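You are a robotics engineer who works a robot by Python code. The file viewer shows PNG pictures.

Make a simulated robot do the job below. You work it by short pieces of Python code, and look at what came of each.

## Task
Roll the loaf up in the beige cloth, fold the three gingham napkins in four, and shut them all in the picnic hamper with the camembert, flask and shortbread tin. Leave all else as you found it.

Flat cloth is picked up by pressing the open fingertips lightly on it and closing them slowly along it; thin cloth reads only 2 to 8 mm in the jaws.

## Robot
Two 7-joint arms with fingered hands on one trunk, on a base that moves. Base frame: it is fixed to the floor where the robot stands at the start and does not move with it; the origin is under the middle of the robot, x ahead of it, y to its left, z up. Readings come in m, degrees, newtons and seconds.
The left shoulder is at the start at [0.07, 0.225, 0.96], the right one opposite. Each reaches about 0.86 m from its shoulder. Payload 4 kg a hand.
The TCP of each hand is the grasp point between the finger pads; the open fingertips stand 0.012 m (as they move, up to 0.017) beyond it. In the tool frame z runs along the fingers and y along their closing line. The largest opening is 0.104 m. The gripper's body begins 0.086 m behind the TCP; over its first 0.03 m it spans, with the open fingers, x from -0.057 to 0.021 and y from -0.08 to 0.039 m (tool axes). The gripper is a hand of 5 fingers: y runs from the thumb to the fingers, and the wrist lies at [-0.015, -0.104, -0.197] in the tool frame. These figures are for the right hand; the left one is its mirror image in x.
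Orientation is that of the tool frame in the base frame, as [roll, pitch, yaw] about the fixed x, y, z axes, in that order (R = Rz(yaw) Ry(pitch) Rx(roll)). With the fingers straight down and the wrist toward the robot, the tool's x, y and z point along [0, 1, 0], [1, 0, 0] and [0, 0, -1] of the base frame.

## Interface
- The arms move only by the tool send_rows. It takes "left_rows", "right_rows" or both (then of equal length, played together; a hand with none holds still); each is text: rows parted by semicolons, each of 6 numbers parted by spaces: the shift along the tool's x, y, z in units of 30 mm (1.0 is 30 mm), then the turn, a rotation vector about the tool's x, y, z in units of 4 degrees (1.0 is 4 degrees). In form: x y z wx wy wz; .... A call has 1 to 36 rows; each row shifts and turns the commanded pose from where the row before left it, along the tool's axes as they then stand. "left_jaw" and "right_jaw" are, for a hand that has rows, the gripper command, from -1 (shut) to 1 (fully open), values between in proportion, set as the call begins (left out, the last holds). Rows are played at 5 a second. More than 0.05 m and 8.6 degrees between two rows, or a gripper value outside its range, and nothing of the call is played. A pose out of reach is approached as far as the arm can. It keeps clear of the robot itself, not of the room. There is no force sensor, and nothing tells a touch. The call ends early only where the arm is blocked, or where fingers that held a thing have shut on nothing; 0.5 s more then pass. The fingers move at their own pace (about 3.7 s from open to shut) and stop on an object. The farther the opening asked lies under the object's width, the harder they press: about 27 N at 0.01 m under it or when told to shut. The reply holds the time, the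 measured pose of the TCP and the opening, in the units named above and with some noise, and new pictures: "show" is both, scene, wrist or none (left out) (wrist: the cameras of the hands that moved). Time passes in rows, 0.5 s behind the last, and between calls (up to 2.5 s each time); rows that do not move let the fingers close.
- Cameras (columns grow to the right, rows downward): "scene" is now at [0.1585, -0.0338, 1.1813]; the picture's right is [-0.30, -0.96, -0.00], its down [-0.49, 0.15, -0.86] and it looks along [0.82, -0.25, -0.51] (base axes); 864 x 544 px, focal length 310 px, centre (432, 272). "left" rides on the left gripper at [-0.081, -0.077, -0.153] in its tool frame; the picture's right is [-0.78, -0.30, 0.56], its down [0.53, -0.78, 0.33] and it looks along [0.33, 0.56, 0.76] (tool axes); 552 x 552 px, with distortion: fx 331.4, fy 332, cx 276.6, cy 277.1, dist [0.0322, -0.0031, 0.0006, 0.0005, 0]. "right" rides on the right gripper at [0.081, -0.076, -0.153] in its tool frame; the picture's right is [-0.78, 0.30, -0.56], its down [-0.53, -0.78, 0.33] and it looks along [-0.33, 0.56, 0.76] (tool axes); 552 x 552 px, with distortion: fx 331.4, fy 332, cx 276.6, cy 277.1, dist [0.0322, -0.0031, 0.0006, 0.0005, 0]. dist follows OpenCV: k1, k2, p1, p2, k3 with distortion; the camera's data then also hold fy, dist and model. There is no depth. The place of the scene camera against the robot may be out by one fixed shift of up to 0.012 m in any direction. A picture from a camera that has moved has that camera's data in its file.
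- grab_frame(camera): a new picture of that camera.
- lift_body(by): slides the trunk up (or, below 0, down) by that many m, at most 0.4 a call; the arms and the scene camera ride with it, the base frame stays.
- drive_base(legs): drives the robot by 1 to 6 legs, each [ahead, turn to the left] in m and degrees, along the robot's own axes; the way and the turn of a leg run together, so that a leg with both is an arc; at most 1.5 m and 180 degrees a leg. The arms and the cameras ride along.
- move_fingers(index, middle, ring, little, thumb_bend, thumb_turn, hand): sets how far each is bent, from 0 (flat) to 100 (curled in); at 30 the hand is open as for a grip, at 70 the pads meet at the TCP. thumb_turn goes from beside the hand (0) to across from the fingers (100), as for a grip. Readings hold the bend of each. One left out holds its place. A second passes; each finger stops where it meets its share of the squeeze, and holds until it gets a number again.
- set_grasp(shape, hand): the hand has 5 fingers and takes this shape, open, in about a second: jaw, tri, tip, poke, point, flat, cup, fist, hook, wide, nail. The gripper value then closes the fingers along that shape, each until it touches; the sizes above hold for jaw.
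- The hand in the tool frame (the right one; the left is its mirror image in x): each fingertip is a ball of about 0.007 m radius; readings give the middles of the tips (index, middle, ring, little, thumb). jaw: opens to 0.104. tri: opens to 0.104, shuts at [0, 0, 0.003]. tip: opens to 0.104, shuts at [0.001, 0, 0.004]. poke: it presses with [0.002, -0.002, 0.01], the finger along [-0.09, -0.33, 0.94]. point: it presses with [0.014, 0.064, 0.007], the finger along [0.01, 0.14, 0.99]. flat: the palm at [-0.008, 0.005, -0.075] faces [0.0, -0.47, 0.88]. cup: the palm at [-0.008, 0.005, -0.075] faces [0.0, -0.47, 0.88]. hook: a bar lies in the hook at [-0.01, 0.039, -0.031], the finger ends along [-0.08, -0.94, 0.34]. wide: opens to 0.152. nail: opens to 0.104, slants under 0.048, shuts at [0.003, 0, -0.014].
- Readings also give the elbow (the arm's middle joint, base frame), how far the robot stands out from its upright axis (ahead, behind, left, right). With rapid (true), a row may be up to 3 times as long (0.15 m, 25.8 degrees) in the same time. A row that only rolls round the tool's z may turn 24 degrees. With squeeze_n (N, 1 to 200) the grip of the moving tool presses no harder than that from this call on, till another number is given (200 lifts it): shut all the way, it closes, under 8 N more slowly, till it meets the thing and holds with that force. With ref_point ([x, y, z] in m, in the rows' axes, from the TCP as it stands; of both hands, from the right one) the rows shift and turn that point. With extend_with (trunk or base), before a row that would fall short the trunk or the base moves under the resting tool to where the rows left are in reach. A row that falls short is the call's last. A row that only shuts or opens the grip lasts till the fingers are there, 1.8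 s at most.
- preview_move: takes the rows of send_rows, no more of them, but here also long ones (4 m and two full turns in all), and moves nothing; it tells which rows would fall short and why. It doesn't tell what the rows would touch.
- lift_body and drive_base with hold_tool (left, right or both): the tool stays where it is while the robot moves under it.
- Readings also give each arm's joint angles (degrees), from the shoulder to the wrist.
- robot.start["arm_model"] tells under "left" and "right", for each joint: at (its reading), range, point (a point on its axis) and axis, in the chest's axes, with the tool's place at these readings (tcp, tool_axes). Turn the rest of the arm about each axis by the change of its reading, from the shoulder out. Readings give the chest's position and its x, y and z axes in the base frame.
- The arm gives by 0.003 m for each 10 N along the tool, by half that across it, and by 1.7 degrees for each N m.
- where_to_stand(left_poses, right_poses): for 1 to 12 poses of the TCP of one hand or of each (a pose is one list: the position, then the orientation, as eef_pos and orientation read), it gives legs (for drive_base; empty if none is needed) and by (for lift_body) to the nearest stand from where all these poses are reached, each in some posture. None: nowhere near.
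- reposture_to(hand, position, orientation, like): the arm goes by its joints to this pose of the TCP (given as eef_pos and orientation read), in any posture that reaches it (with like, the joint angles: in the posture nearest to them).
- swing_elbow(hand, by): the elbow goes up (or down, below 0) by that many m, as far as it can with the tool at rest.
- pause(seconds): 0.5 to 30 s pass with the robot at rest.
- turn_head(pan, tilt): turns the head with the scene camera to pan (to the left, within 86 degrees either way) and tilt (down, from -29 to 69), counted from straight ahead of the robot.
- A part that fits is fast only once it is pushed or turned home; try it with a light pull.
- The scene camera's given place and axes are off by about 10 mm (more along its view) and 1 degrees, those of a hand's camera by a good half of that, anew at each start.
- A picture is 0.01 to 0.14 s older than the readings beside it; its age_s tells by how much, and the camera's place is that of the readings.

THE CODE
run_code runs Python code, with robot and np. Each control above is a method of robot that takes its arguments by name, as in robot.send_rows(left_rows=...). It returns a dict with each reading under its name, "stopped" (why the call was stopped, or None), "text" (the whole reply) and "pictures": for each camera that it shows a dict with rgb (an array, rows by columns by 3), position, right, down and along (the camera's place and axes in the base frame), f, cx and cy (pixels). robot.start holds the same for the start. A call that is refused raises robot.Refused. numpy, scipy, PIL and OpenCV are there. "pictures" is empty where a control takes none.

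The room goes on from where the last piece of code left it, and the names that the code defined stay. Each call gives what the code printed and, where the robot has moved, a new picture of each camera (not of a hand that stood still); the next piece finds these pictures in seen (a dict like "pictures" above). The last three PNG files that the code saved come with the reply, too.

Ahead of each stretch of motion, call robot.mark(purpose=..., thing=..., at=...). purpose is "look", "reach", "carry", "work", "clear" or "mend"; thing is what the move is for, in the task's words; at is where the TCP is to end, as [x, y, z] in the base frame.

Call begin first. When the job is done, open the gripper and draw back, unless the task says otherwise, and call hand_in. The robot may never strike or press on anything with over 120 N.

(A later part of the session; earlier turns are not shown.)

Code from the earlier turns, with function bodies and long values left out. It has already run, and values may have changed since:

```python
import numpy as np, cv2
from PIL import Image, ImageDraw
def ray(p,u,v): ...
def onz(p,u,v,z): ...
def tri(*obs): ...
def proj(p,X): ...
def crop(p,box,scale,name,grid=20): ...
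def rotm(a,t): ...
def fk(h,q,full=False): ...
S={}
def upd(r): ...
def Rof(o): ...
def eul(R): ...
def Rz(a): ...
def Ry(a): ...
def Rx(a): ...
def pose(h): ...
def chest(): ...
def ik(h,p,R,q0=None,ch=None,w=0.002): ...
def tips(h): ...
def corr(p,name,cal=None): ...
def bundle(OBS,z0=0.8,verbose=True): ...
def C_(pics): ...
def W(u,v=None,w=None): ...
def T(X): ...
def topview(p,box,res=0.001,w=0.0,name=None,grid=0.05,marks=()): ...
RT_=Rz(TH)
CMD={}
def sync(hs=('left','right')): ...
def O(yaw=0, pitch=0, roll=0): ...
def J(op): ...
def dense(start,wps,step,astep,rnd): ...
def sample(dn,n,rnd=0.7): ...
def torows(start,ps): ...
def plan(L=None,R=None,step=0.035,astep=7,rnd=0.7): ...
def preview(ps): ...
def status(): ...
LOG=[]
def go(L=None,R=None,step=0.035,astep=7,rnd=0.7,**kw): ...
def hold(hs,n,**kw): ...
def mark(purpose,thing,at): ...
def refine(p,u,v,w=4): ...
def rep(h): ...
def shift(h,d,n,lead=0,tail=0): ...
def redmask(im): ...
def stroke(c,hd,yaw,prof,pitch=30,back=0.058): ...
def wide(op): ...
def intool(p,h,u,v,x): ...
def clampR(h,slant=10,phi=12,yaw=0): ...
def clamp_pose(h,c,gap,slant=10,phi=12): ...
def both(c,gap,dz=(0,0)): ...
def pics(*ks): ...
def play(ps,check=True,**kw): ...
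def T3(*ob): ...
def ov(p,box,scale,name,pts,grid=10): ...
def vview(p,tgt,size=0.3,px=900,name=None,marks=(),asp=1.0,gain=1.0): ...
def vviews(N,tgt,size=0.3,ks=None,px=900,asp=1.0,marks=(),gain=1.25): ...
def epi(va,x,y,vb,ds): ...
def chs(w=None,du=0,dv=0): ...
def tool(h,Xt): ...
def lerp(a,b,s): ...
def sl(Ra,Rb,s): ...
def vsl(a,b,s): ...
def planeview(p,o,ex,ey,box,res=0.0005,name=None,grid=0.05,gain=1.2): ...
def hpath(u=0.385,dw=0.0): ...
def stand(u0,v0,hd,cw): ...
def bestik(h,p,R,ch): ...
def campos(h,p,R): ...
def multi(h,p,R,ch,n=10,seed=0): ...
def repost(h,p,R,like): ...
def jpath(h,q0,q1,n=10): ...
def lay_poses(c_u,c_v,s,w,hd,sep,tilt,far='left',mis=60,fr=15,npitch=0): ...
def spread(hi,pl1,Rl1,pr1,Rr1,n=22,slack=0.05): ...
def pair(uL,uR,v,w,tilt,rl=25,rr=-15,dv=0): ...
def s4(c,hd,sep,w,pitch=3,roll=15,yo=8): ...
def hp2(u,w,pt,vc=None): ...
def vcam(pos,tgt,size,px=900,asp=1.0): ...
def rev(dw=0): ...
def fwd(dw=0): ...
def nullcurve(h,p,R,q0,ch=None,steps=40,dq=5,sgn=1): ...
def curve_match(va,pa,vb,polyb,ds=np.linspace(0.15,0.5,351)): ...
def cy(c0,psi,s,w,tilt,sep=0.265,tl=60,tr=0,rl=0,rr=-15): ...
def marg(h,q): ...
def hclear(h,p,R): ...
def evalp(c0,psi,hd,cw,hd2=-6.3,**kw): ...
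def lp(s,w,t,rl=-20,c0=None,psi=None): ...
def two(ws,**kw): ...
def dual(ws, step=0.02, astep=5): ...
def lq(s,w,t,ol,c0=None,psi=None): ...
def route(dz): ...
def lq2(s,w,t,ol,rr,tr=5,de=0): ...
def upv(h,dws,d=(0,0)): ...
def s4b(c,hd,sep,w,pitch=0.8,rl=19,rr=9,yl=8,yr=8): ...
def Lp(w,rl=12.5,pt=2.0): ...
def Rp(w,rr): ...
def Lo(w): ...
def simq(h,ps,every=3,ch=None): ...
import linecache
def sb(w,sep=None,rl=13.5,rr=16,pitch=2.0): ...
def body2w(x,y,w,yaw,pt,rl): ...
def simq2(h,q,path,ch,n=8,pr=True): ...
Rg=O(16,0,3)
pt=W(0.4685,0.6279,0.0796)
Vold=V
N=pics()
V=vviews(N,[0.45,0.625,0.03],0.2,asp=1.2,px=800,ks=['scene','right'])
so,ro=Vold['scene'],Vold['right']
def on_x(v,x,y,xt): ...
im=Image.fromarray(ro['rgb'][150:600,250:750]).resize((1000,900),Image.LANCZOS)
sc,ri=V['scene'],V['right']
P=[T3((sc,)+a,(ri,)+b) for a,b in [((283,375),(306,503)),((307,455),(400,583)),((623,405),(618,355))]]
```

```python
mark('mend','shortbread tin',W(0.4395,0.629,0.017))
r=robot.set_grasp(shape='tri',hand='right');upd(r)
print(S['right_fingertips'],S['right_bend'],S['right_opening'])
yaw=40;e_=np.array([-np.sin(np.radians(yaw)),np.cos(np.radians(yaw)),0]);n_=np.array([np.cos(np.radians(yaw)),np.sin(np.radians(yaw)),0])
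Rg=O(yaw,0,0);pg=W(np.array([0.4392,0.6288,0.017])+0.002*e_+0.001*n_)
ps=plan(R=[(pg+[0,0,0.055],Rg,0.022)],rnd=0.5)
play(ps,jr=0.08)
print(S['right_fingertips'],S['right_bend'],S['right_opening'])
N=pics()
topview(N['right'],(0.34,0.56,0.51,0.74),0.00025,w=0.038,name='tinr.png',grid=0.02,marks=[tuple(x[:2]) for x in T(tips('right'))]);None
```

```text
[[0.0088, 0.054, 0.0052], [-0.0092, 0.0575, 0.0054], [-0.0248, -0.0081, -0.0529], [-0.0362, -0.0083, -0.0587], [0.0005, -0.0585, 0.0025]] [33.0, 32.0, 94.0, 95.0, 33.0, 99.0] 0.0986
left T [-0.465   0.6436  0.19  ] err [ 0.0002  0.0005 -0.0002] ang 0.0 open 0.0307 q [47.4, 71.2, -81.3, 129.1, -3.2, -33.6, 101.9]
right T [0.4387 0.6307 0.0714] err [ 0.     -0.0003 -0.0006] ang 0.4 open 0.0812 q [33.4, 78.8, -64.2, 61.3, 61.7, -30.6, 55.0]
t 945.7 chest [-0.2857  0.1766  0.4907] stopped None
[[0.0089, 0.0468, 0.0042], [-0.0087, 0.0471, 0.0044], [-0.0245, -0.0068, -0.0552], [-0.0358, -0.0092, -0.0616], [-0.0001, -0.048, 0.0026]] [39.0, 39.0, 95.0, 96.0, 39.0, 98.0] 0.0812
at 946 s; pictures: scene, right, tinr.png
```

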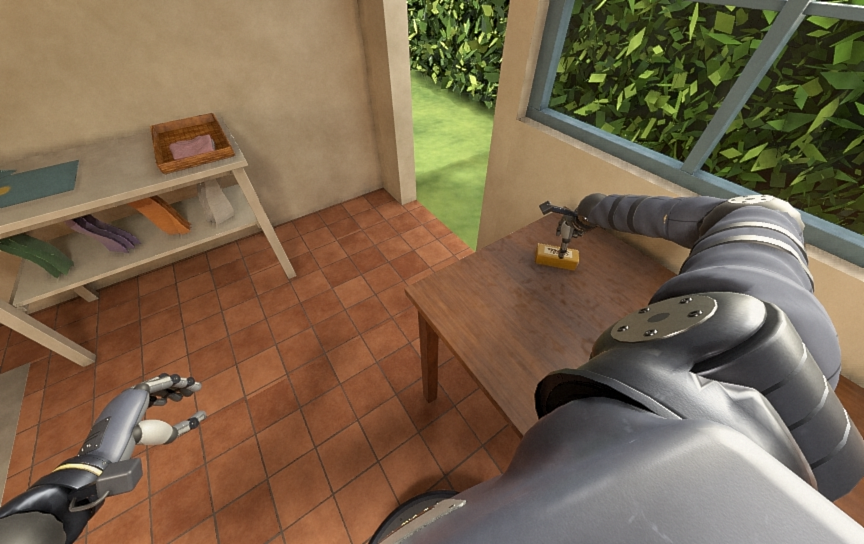

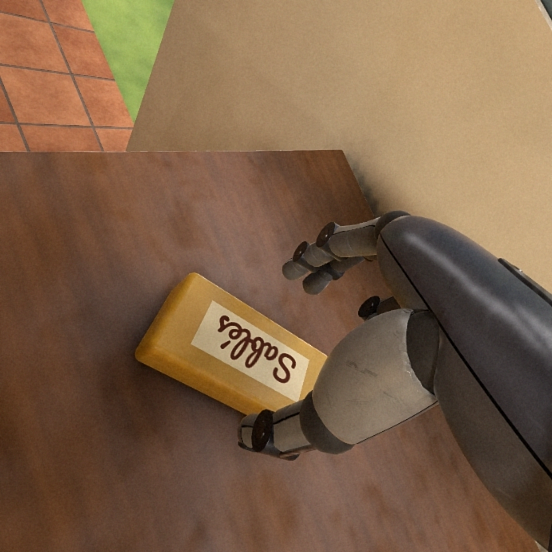

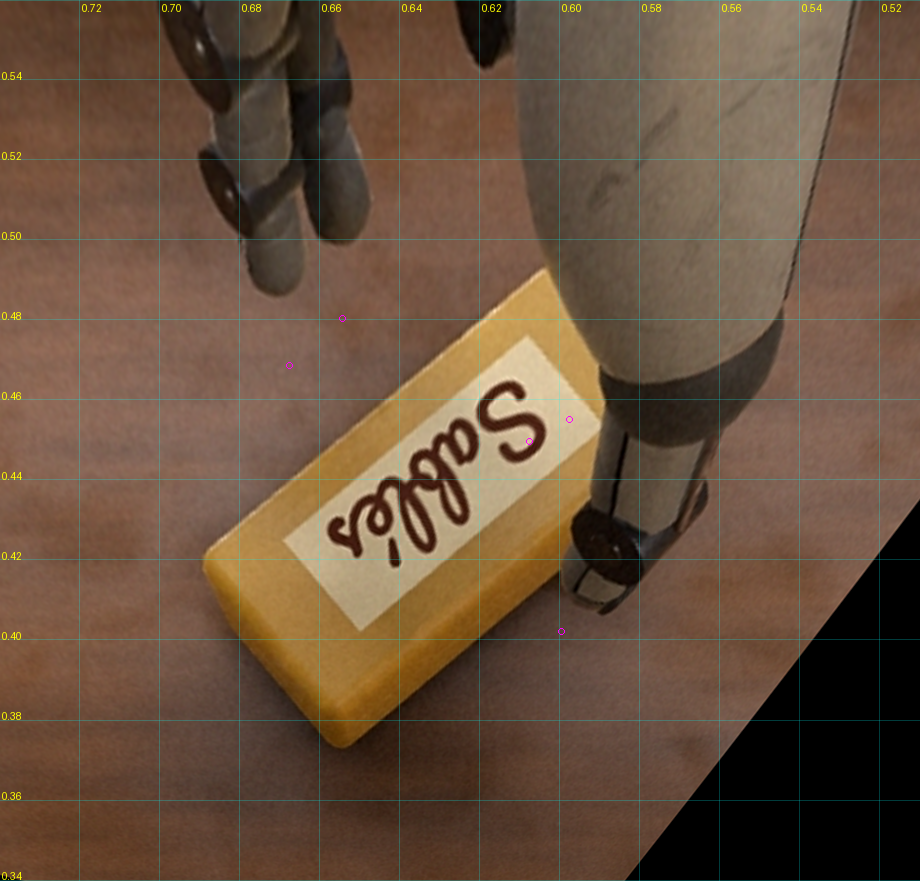

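```python
ri=N['right'];pt,Rq=pose('right')
def raydir(p,x,y):
    K=np.array([[p['f'],0,p['cx']],[0,p.get('fy',p['f']),p['cy']],[0,0,1.]]);u=cv2.undistortPoints(np.array([[[x,y]]],float),K,np.array(p['dist'],float))[0,0]
    return np.array(p['along'])+u[0]*np.array(p['right'])+u[1]*np.array(p['down'])
def on_xr(x,y,xt):
    o=Rq.T@(ri['position']-pt);d=Rq.T@raydir(ri,x,y);s=(xt-o[0])/d[0];return (o+d*s).round(4)
print('ring joint',on_xr(369,308,-0.017),on_xr(369,308,-0.02))
Image.fromarray(ri['rgb'][190:470,220:500]).resize((980,980),Image.LANCZOS).save('z.png')
V=vviews(N,T(pt)+[0,0,0.02],0.16,asp=1.1,px=800,ks=['scene'])
```

```text
ring joint [-0.017   0.0188 -0.0417] [-0.02    0.0216 -0.0385]
at 946 s; pictures: z.png, v_scene.png
```

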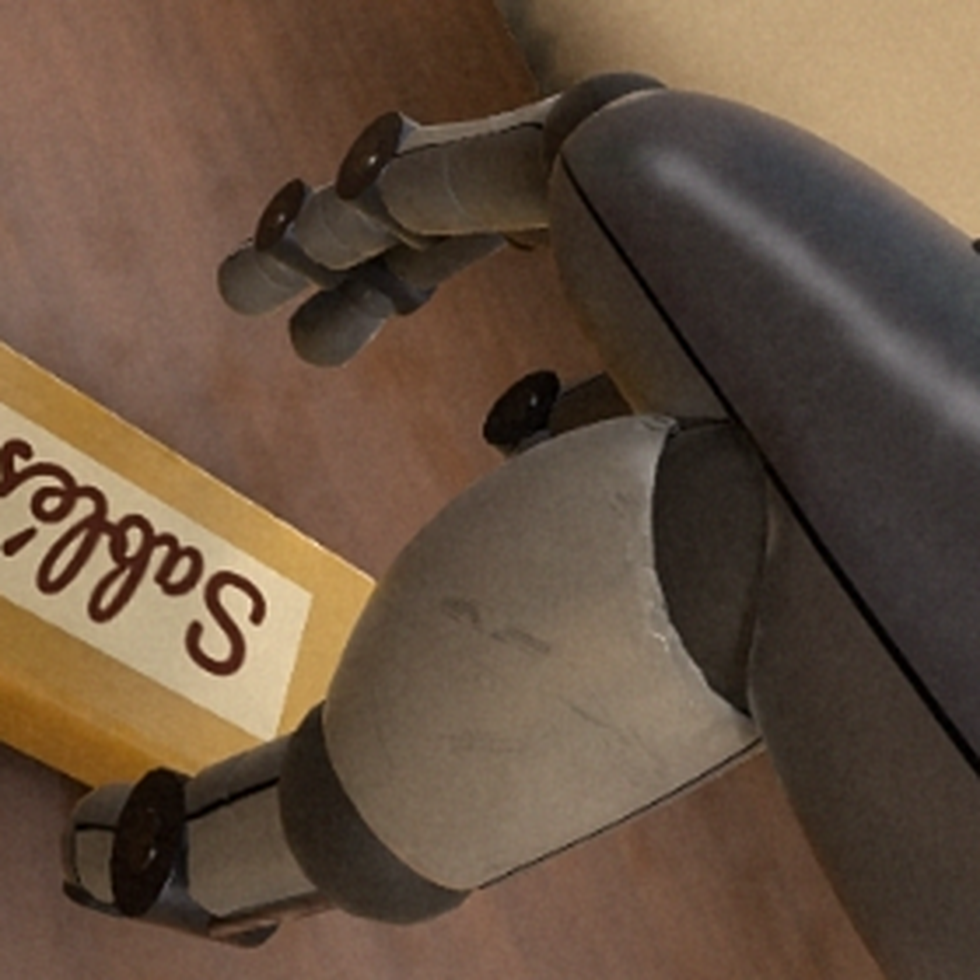

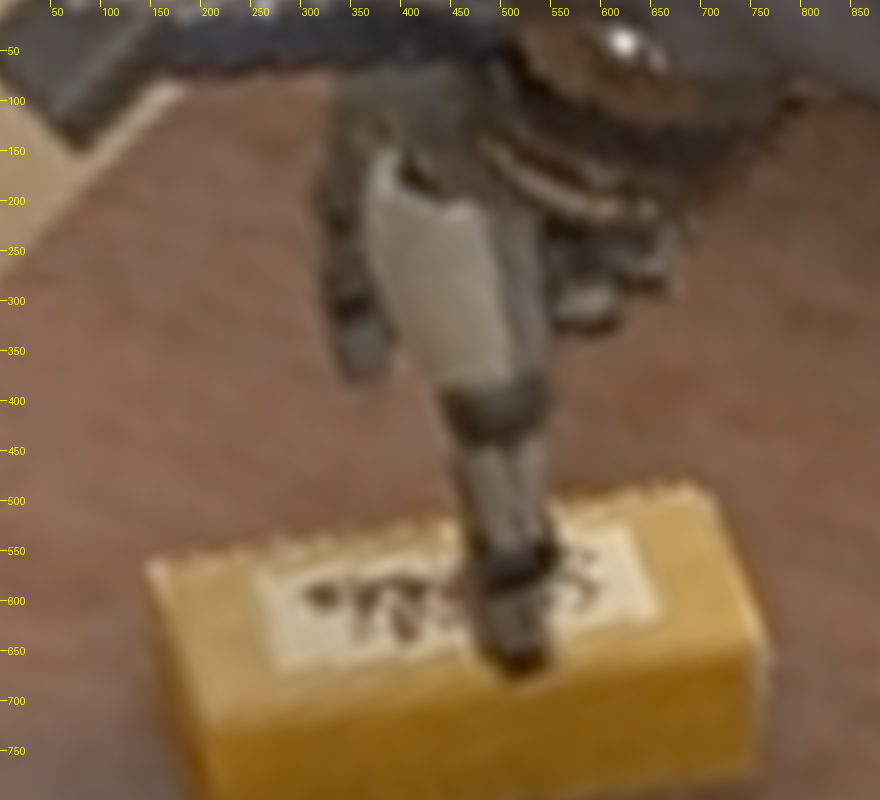

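```python
pg=W(0.4394,0.6300,0.017)
play(plan(R=[(pg,Rg,0.013)],rnd=0.4),quiet=True)
hold(['right'],8,jr=0.035,sq=20)
print(S['right_fingertips'],S['right_bend'])
def label(p):
    im=p['rgb'].astype(float);hsv=cv2.cvtColor(p['rgb'],cv2.COLOR_RGB2HSV)
    return im
def inhand(name):
    p=pics('right')['right'];Image.fromarray(p['rgb'][220:470,140:420]).resize((840,750),Image.LANCZOS).save(name);return p
H0=inhand('h0.png')
play({'right':upv('right',[0.002,0.005,0.009,0.013,0.015])})
print(S['right_fingertips'],S['right_bend'])
H1=inhand('h1.png')
```

```text
left T [-0.4651  0.6435  0.19  ] err [ 0.0001  0.0004 -0.0002] ang 0.0 open 0.0307 q [47.4, 71.2, -81.3, 129.1, -3.2, -33.6, 101.9]
right T [0.4398 0.6302 0.0163] err [ 0.0004  0.0002 -0.0007] ang 0.3 open 0.0452 q [31.2, 71.0, -64.6, 50.9, 61.8, -25.1, 52.8]
t 949.9 chest [-0.2858  0.1765  0.4907] stopped None
[[0.009, 0.0291, 0.0037], [-0.0081, 0.0287, 0.0045], [-0.0248, -0.0042, -0.0657], [-0.037, -0.0049, -0.0706], [0.0011, -0.0349, 0.0023]] [52.0, 53.0, 100.0, 100.0, 53.0, 100.0]
left T [-0.4649  0.6436  0.1901] err [ 0.0003  0.0005 -0.0001] ang 0.1 open 0.0307 q [47.4, 71.2, -81.3, 129.1, -3.2, -33.6, 101.9]
right T [0.4398 0.63   0.0316] err [ 0.0004 -0.     -0.0004] ang 0.2 open 0.0447 q [31.3, 73.4, -64.1, 54.3, 61.1, -26.8, 54.1]
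t 951.2 chest [-0.2855  0.1766  0.4907] stopped None
[[0.009, 0.0291, 0.0037], [-0.0081, 0.0287, 0.0045], [-0.0248, -0.0042, -0.0657], [-0.037, -0.0049, -0.0706], [0.0011, -0.0354, 0.0026]] [53.0, 53.0, 100.0, 100.0, 52.0, 100.0]
at 951 s; pictures: scene, right, h0.png, h1.png
```

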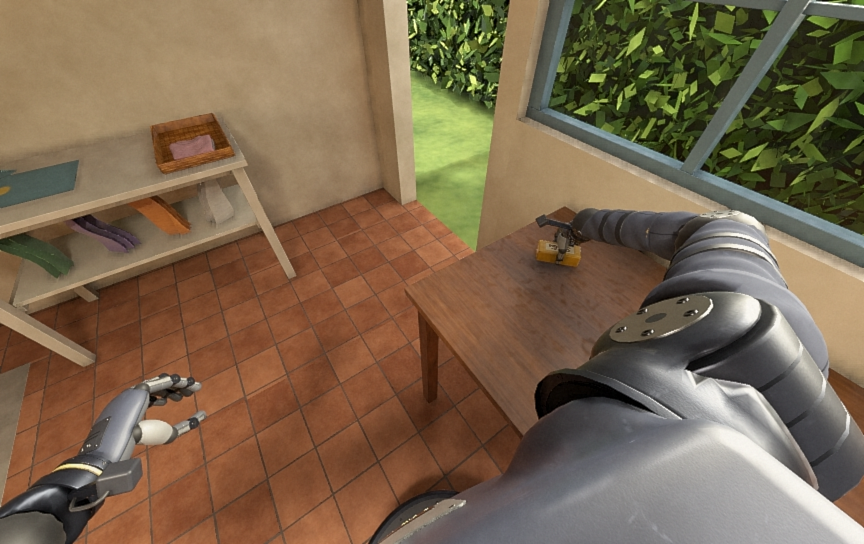

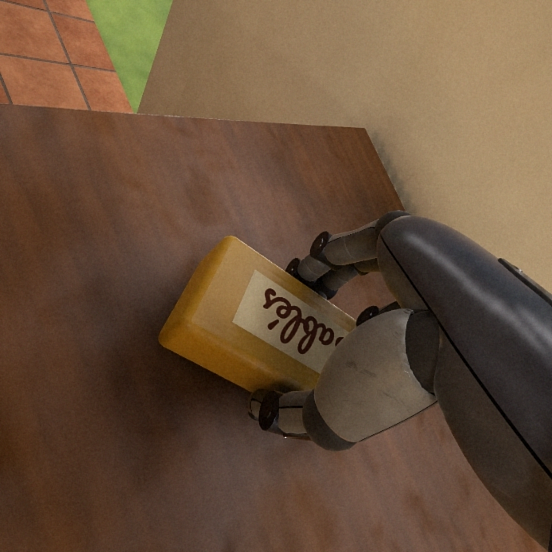

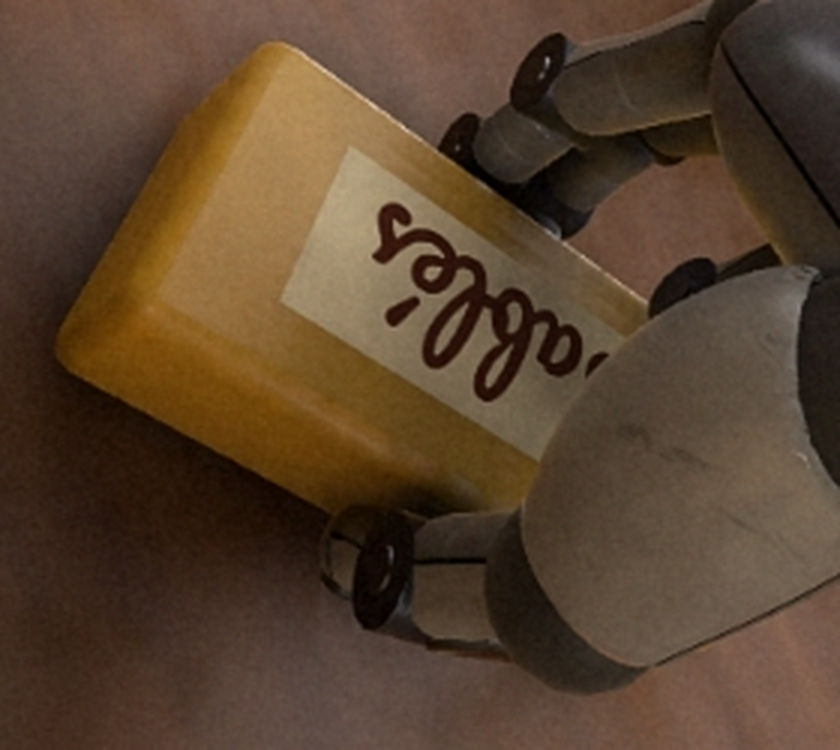

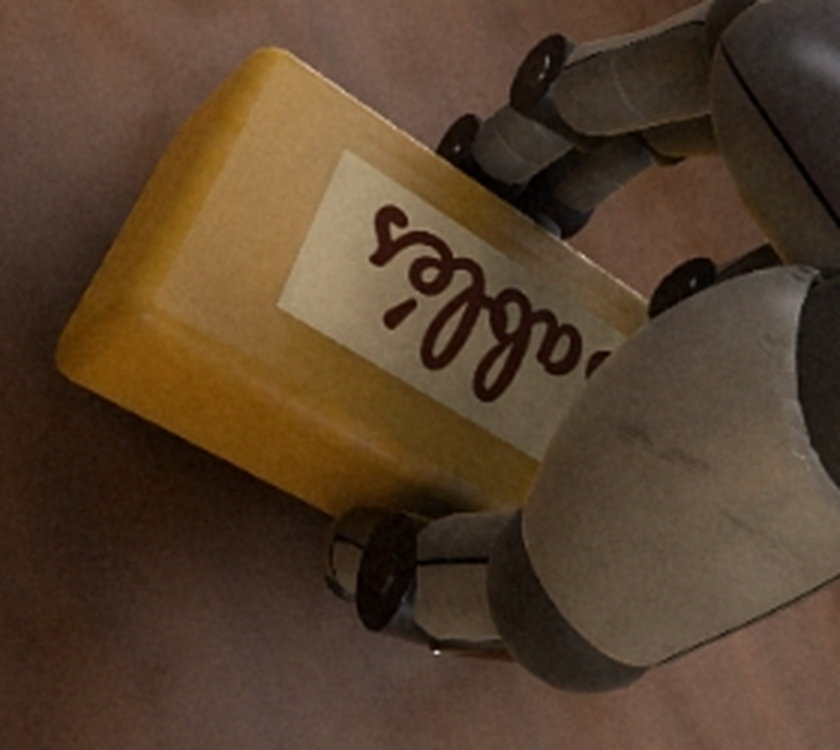

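```python
def shiftpx(a,b):
    A=cv2.cvtColor(a['rgb'],cv2.COLOR_RGB2GRAY).astype(np.float32);B=cv2.cvtColor(b['rgb'],cv2.COLOR_RGB2GRAY).astype(np.float32)
    out=[]
    for (x,y) in [(270,305),(305,340)]:
        t=A[y-16:y+16,x-16:x+16];R_=cv2.matchTemplate(B[y-46:y+46,x-46:x+46],t,cv2.TM_CCOEFF_NORMED);_,m,_,l=cv2.minMaxLoc(R_)
        i,j=l;dx=dy=0
        if 0<i<R_.shape[1]-1 and 0<j<R_.shape[0]-1:
            dx=0.5*(R_[j,i-1]-R_[j,i+1])/(R_[j,i-1]-2*m+R_[j,i+1]);dy=0.5*(R_[j-1,i]-R_[j+1,i])/(R_[j-1,i]-2*m+R_[j+1,i])
        out.append((round(float(i-30+dx),1),round(float(j-30+dy),1),round(m,2)))
    return out
H2=inhand('h2.png');print('lift',shiftpx(H0,H1),'at rest',shiftpx(H0,H2))
```

```text
lift [(-1.0, 0.8, 0.98), (-0.2, -0.1, 0.96)] at rest [(-1.0, 0.8, 0.98), (-0.2, -0.1, 0.96)]
at 951 s; pictures: h2.png
```

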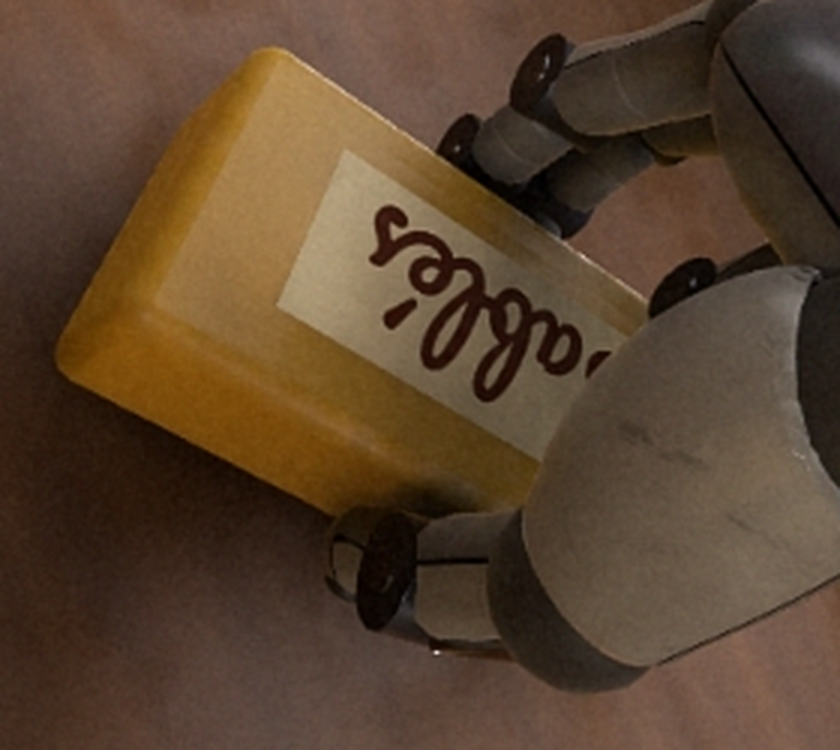

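```python
mark('carry','shortbread tin',W(0.415,-0.558,0.024))
p0,R0=CMD['right'];p1,R1=W(0.25,0.65,0.042),O(120,0,0)
n=20;ps={'right':[]}
for i in range(1,n+1):
    t=i/n;s=t*t*(3-2*t)*0.7+0.3*t;ps['right'].append((lerp(p0,p1,s),sl(R0,R1,s)))
simq('right',ps['right'],5)
play(ps)
print(S['right_fingertips'],S['right_bend'])
H2=inhand('h2.png');print(shiftpx(H0,H2))
```

```text
right 0 [ 30.9  73.9 -64.2  55.6  60.7 -26.   54. ] 0.0 [0.25 0.32 0.4 ]
right 5 [ 29.5  77.5 -66.4  62.8  73.  -18.   32.7] 0.0 [0.26 0.31 0.42]
right 10 [ 20.9  78.2 -55.8  67.6 111.5 -18.3 -26. ] 0.0 [0.26 0.3  0.42]
right 15 [ 17.1  75.2 -46.4  68.3 123.2 -30.9 -58.2] 0.0 [0.25 0.3  0.4 ]
right 19 [ 18.7  73.3 -45.1  68.1 123.  -37.6 -66.9] 0.0 [0.25 0.31 0.39]
left T [-0.4649  0.6436  0.19  ] err [ 0.0003  0.0005 -0.0002] ang 0.1 open 0.0307 q [47.4, 71.2, -81.3, 129.1, -3.3, -33.6, 101.9]
right T [0.2497 0.6507 0.0421] err [-0.0003  0.0007  0.0001] ang 0.1 open 0.0441 q [21.4, 73.9, -49.2, 68.0, 125.3, -36.8, -67.9]
t 955.7 chest [-0.2856  0.1767  0.4911] stopped None
[[0.0093, 0.0302, 0.0032], [-0.0081, 0.0287, 0.0045], [-0.0248, -0.0042, -0.0657], [-0.037, -0.0049, -0.0706], [0.0002, -0.0333, 0.0028]] [52.0, 53.0, 100.0, 100.0, 54.0, 100.0]
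[(-1.1, -0.5, 0.94), (-0.6, -0.5, 0.94)]
at 956 s; pictures: scene, right, h2.png
```

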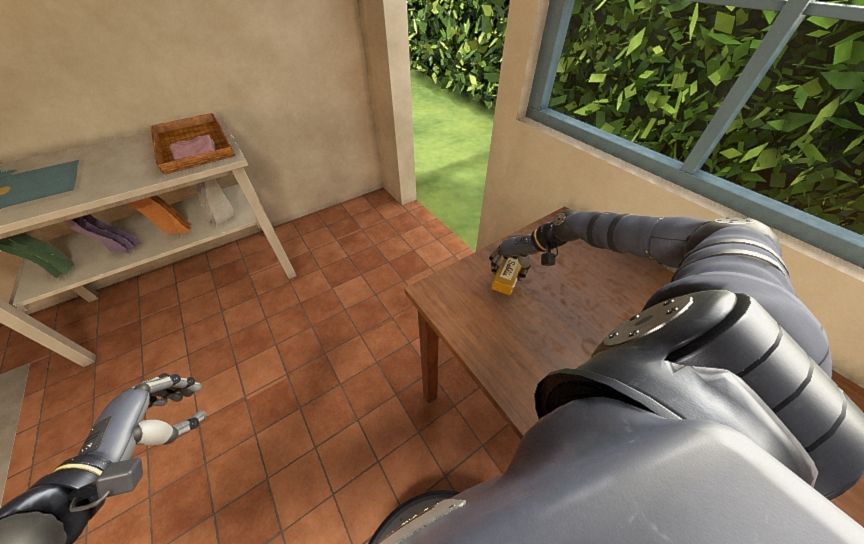

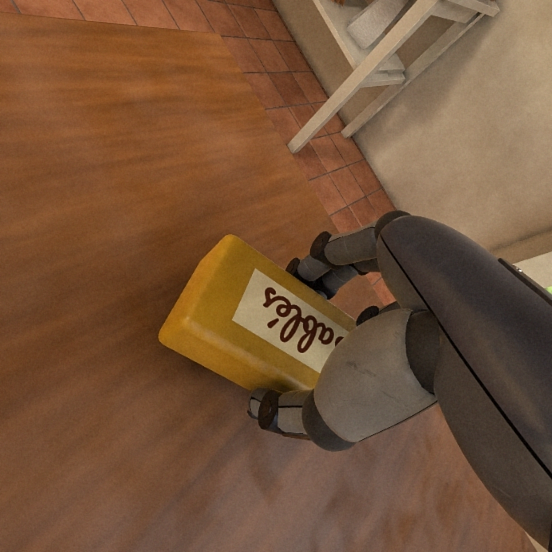

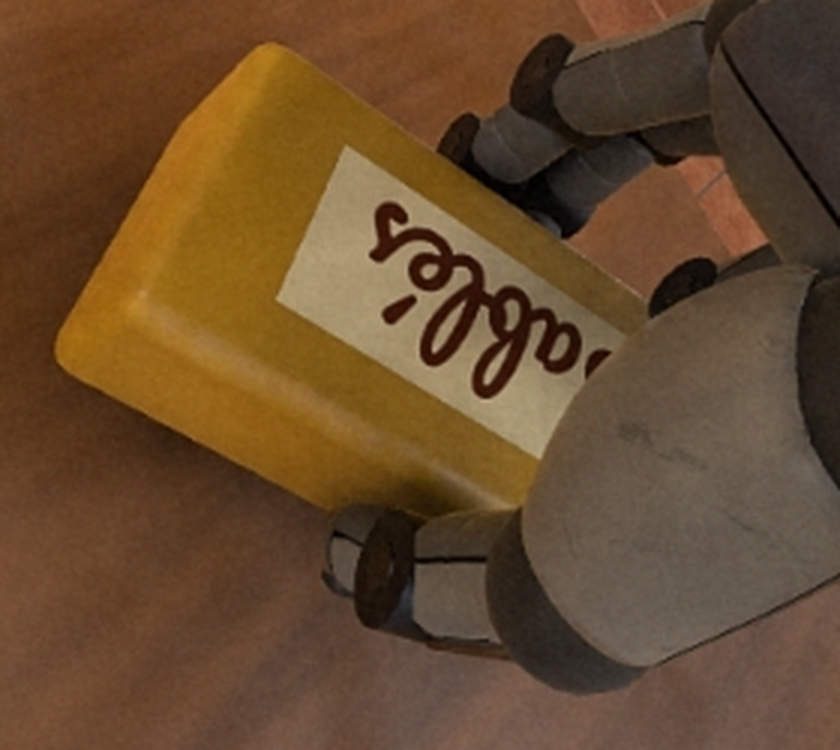

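```python
p0,R0=CMD['right'];p1,R1=W(0.175,0.69,0.175),O(142,0,0)
n=12;ps={'right':[]}
for i in range(1,n+1):
    t=i/n;s=t*t*(3-2*t)*0.7+0.3*t;ps['right'].append((lerp(p0,p1,s),sl(R0,R1,s)))
play(ps)
H2=inhand('h2.png');d=shiftpx(H0,H2);print(d)
if max(abs(d[0][0]),abs(d[0][1]))<3:
    r=robot.drive_base(legs=[[-0.566,0],[0.108,-77]]);upd(r);sync();status()
    c,C=chest();print('heading',np.degrees(np.arctan2(*(C[:,0]@RT_)[[1,0]])))
    N=pics();print(shiftpx(H0,N['right']))
    topview(N['scene'],(0.25,0.68,-0.78,-0.2),0.0006,w=0.008,name='top.png')
    topview(N['right'],(0.27,0.65,-0.76,-0.30),0.0005,w=0.008,name='topr.png')
```

```text
left T [-0.465   0.6437  0.19  ] err [ 0.0003  0.0006 -0.0002] ang 0.1 open 0.0307 q [47.4, 71.2, -81.3, 129.1, -3.3, -33.6, 101.9]
right T [0.1749 0.6906 0.1749] err [-0.0001  0.0006 -0.0001] ang 0.1 open 0.0449 q [38.6, 74.5, -45.5, 78.4, 111.6, -61.0, -62.1]
t 958.5 chest [-0.2857  0.1767  0.4911] stopped None
[(0.0, 1.6, 0.93), (0.8, 0.8, 0.96)]
left T [ 0.2075 -0.0397  0.1897] err [0. 0. 0.] ang 0.0 open 0.0307 q [47.2, 71.2, -81.1, 129.0, -3.4, -33.5, 101.9]
right T [ 0.3811 -0.6575  0.1752] err [0. 0. 0.] ang 0.0 open 0.0447 q [38.4, 74.6, -45.4, 78.5, 111.7, -61.0, -62.2]
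t 965.1 chest [-0.2142 -0.3087  0.4911] stopped None
heading 12.677998614667962
[(-0.3, 1.2, 0.96), (0.1, 1.1, 0.99)]
at 965 s; pictures: scene, right, left, h2.png, top.png, topr.png
```

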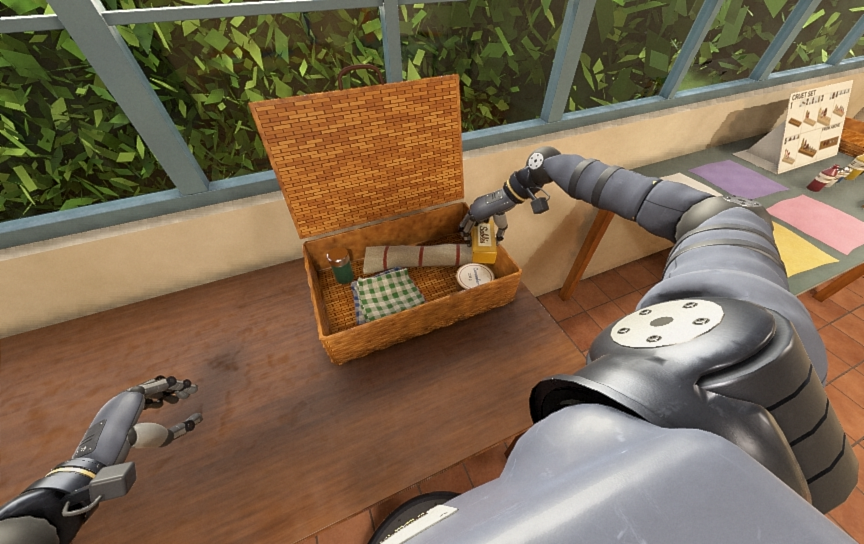

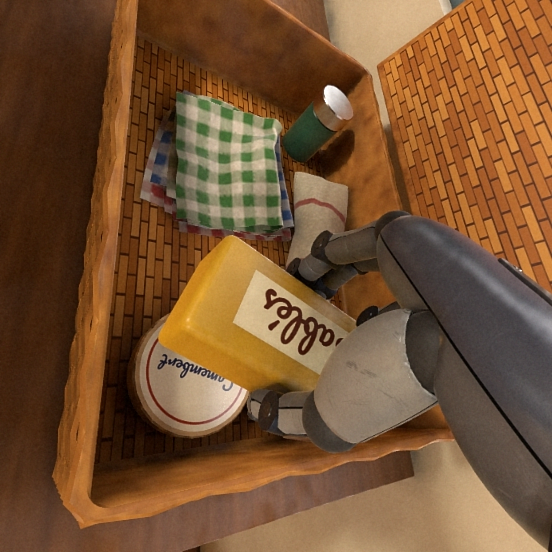

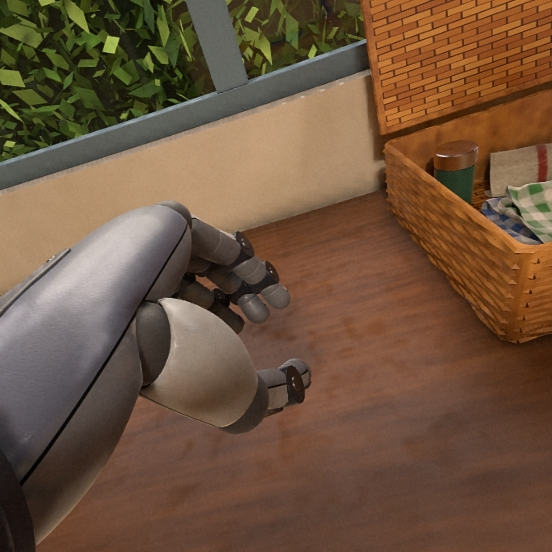

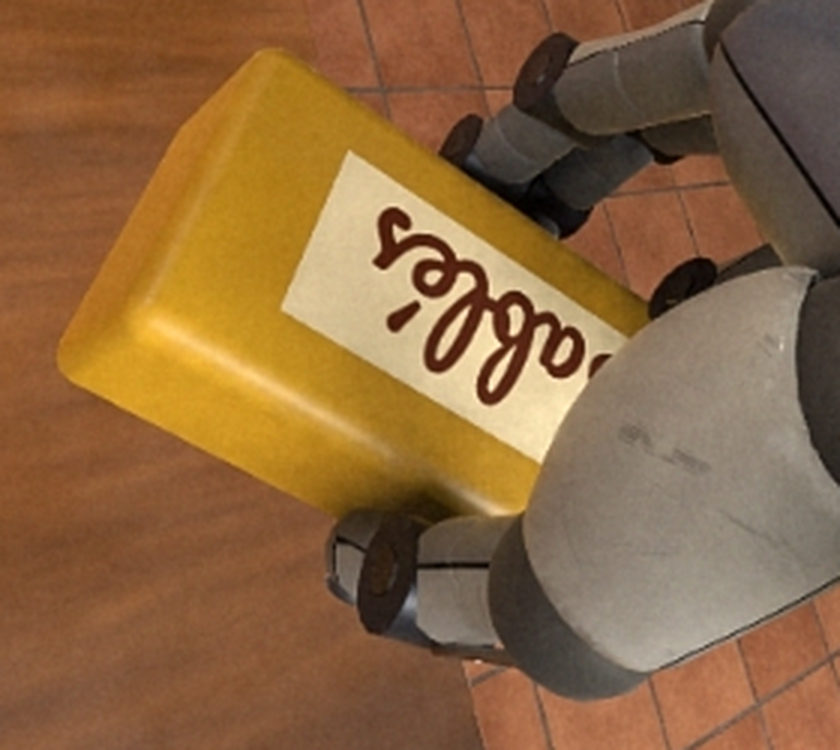

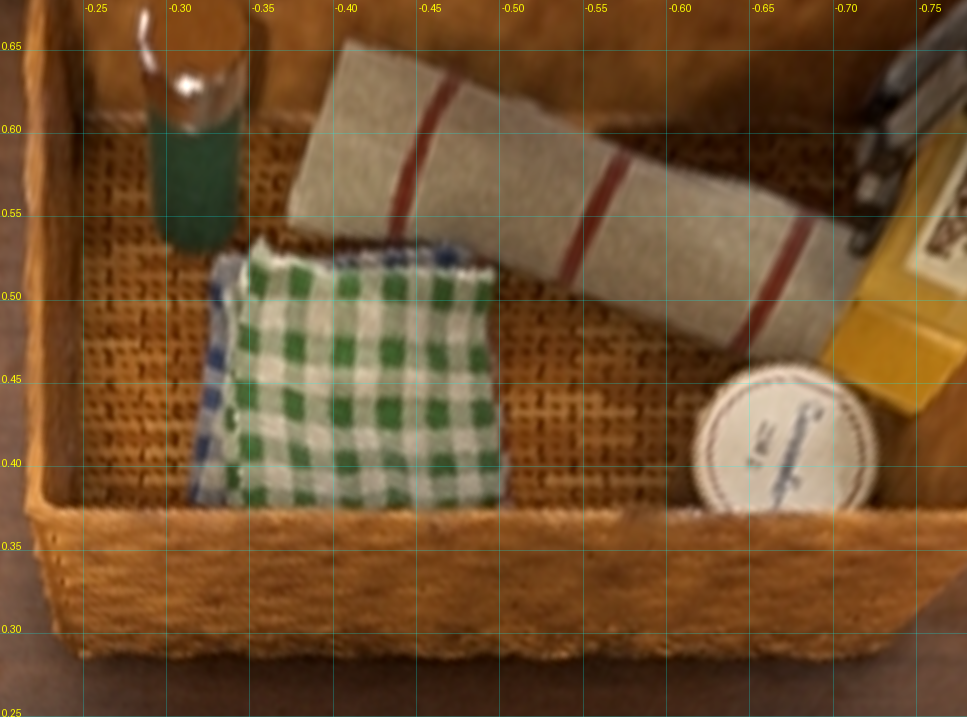

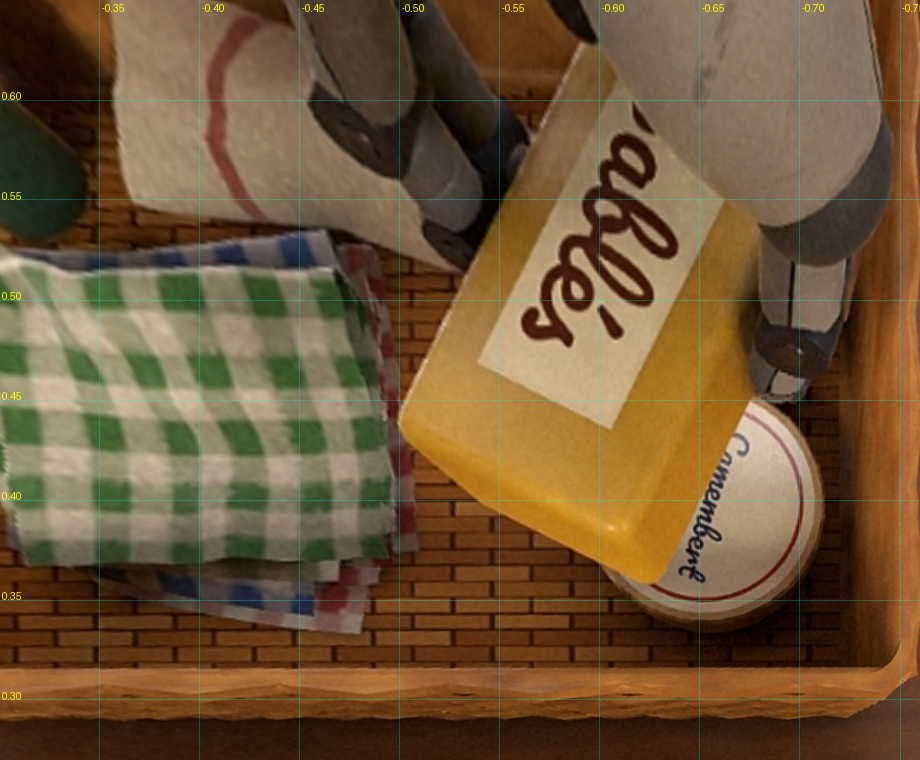

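```python
Rp_=O(92,0,0)
ps=plan(R=[(W(0.412,-0.565,0.135),O(88,0,0)),(W(0.418,-0.552,0.07),Rp_,0.016)],step=0.02,astep=4)
print(preview(ps)[:100]);simq('right',ps['right'],5);print(ik('right',W(0.418,-0.552,0.023),Rp_))
play(ps)
N=pics()
mk=[(0.418+a,-0.555+b) for a in(-0.06,0.06) for b in (-0.027,0.027)]
topview(N['scene'],(0.28,0.62,-0.76,-0.35),0.0005,w=0.008,name='top.png',marks=mk)
topview(N['right'],(0.28,0.62,-0.76,-0.35),0.0005,w=0.008,name='topr.png',marks=mk);None
```

```text
every row is in reach
right fingertips at the last pose, as now bent (base frame): [[1.03, -1.575, 0
right 0 [ 38.7  74.  -45.5  78.1 111.5 -61.5 -62.5] 0.0 [ 0.05 -0.8   0.42]
right 5 [ 47.1  59.2 -48.8  67.7 105.9 -72.5 -75.2] 0.0 [ 0.1  -0.75  0.38]
right 10 [ 49.   48.2 -51.6  53.9 103.5 -75.  -88.2] 0.0 [ 0.13 -0.7   0.35]
right 12 [ 49.   46.1 -52.   50.5 103.3 -74.9 -91. ] 0.0 [ 0.14 -0.69  0.34]
(array([ 48.6,  41. , -54. ,  39.9, 104.7, -72.7, -98.7]), 0.0, 0.0, array([ 0.782, -1.743,  1.129]))
left T [ 0.2076 -0.0397  0.1896] err [ 0.0001 -0.     -0.0001] ang 0.1 open 0.0307 q [47.2, 71.2, -81.1, 129.0, -3.4, -33.5, 101.9]
right T [ 0.4184 -0.5519  0.0694] err [ 0.0004  0.0001 -0.0006] ang 0.3 open 0.0449 q [47.8, 45.9, -49.5, 51.1, 101.5, -75.3, -90.7]
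t 968.3 chest [-0.2138 -0.3091  0.4911] stopped None
at 968 s; pictures: scene, right, top.png, topr.png
```

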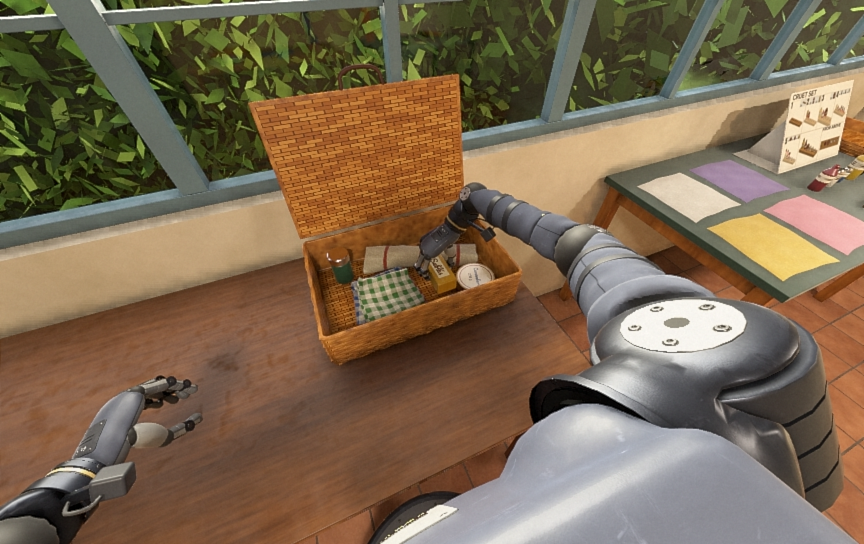

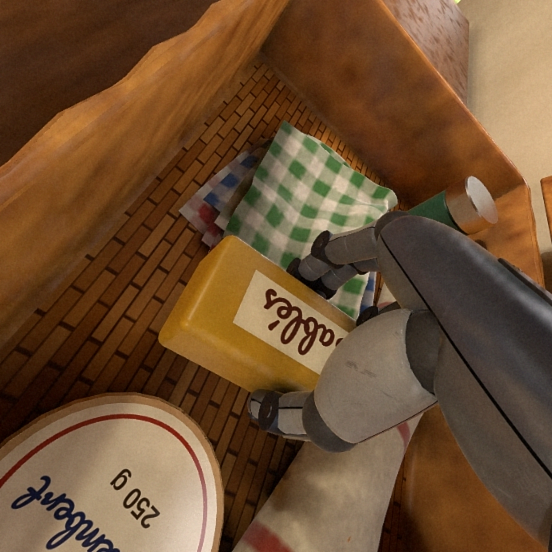

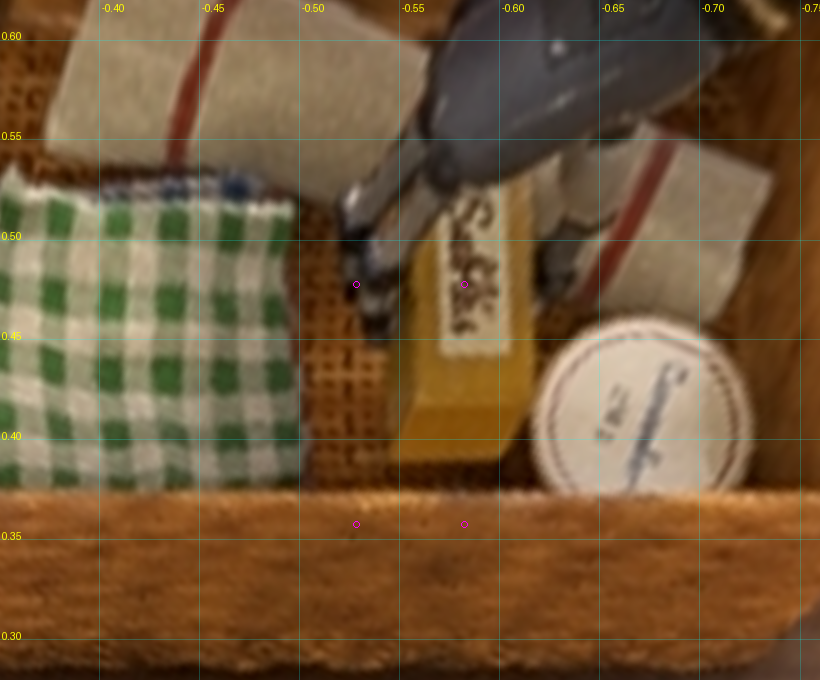

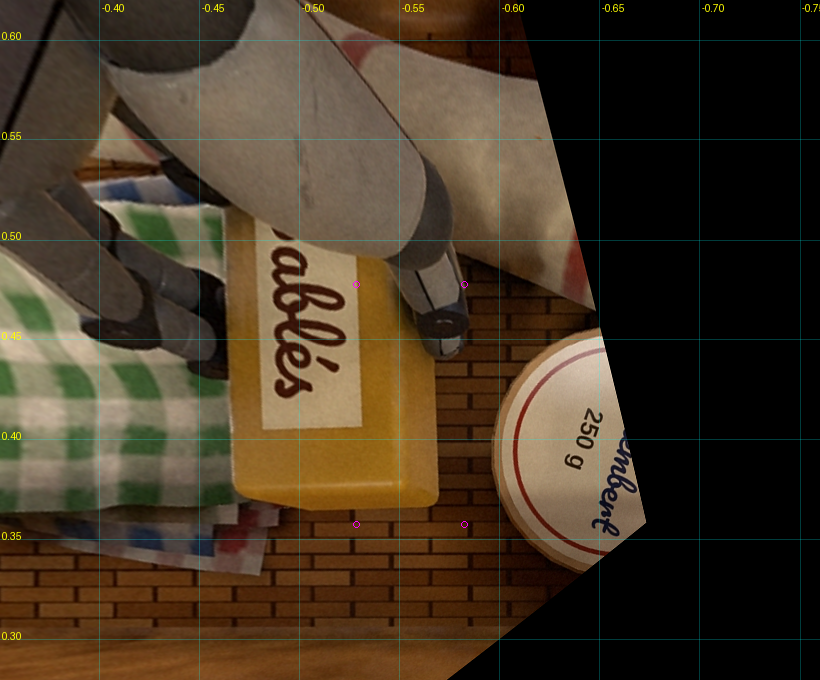

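```python
play({'right':[(W(0.417,-0.553,w),Rp_) for w in (0.06,0.048,0.038,0.031,0.027,0.0248,0.0238)]})
H3=inhand('h2.png');print(shiftpx(H0,H3))
mark('clear','shortbread tin',W(0.417,-0.553,0.16))
hold(['right'],5,jr=0.062,quiet=True)
print(S['right_fingertips'])
play({'right':upv('right',[0.006,0.016,0.03,0.05,0.075,0.10,0.125])})
N=pics()
V=vviews(N,[0.43,-0.53,0.03],0.36,asp=1.3,px=800,ks=['scene','right'])
```

```text
left T [ 0.2076 -0.0396  0.1896] err [ 0.0001  0.0001 -0.0001] ang 0.1 open 0.0307 q [47.2, 71.2, -81.1, 129.0, -3.4, -33.5, 101.9]
right T [ 0.4175 -0.5533  0.0239] err [ 0.0005 -0.0003  0.0001] ang 0.3 open 0.0449 q [46.6, 40.9, -49.0, 41.4, 100.8, -73.7, -97.8]
t 969.9 chest [-0.2138 -0.309   0.4911] stopped None
[(-0.7, -0.3, 0.94), (-0.9, 0.3, 0.95)]
[[0.0074, 0.0372, 0.0038], [-0.0091, 0.0372, 0.004], [-0.0259, -0.0063, -0.0565], [-0.0365, -0.0087, -0.0621], [-0.0001, -0.0406, 0.0033]]
left T [ 0.2072 -0.0395  0.1897] err [-0.0003  0.0001  0.    ] ang 0.0 open 0.0307 q [47.2, 71.2, -81.1, 129.0, -3.4, -33.5, 101.9]
right T [ 0.417  -0.5529  0.1495] err [0.     0.0001 0.0007] ang 0.1 open 0.0629 q [51.8, 51.9, -48.6, 61.8, 102.4, -80.3, -81.2]
t 973.6 chest [-0.2143 -0.3089  0.4911] stopped None
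at 974 s; pictures: scene, right, h2.png, v_scene.png, v_right.png
```

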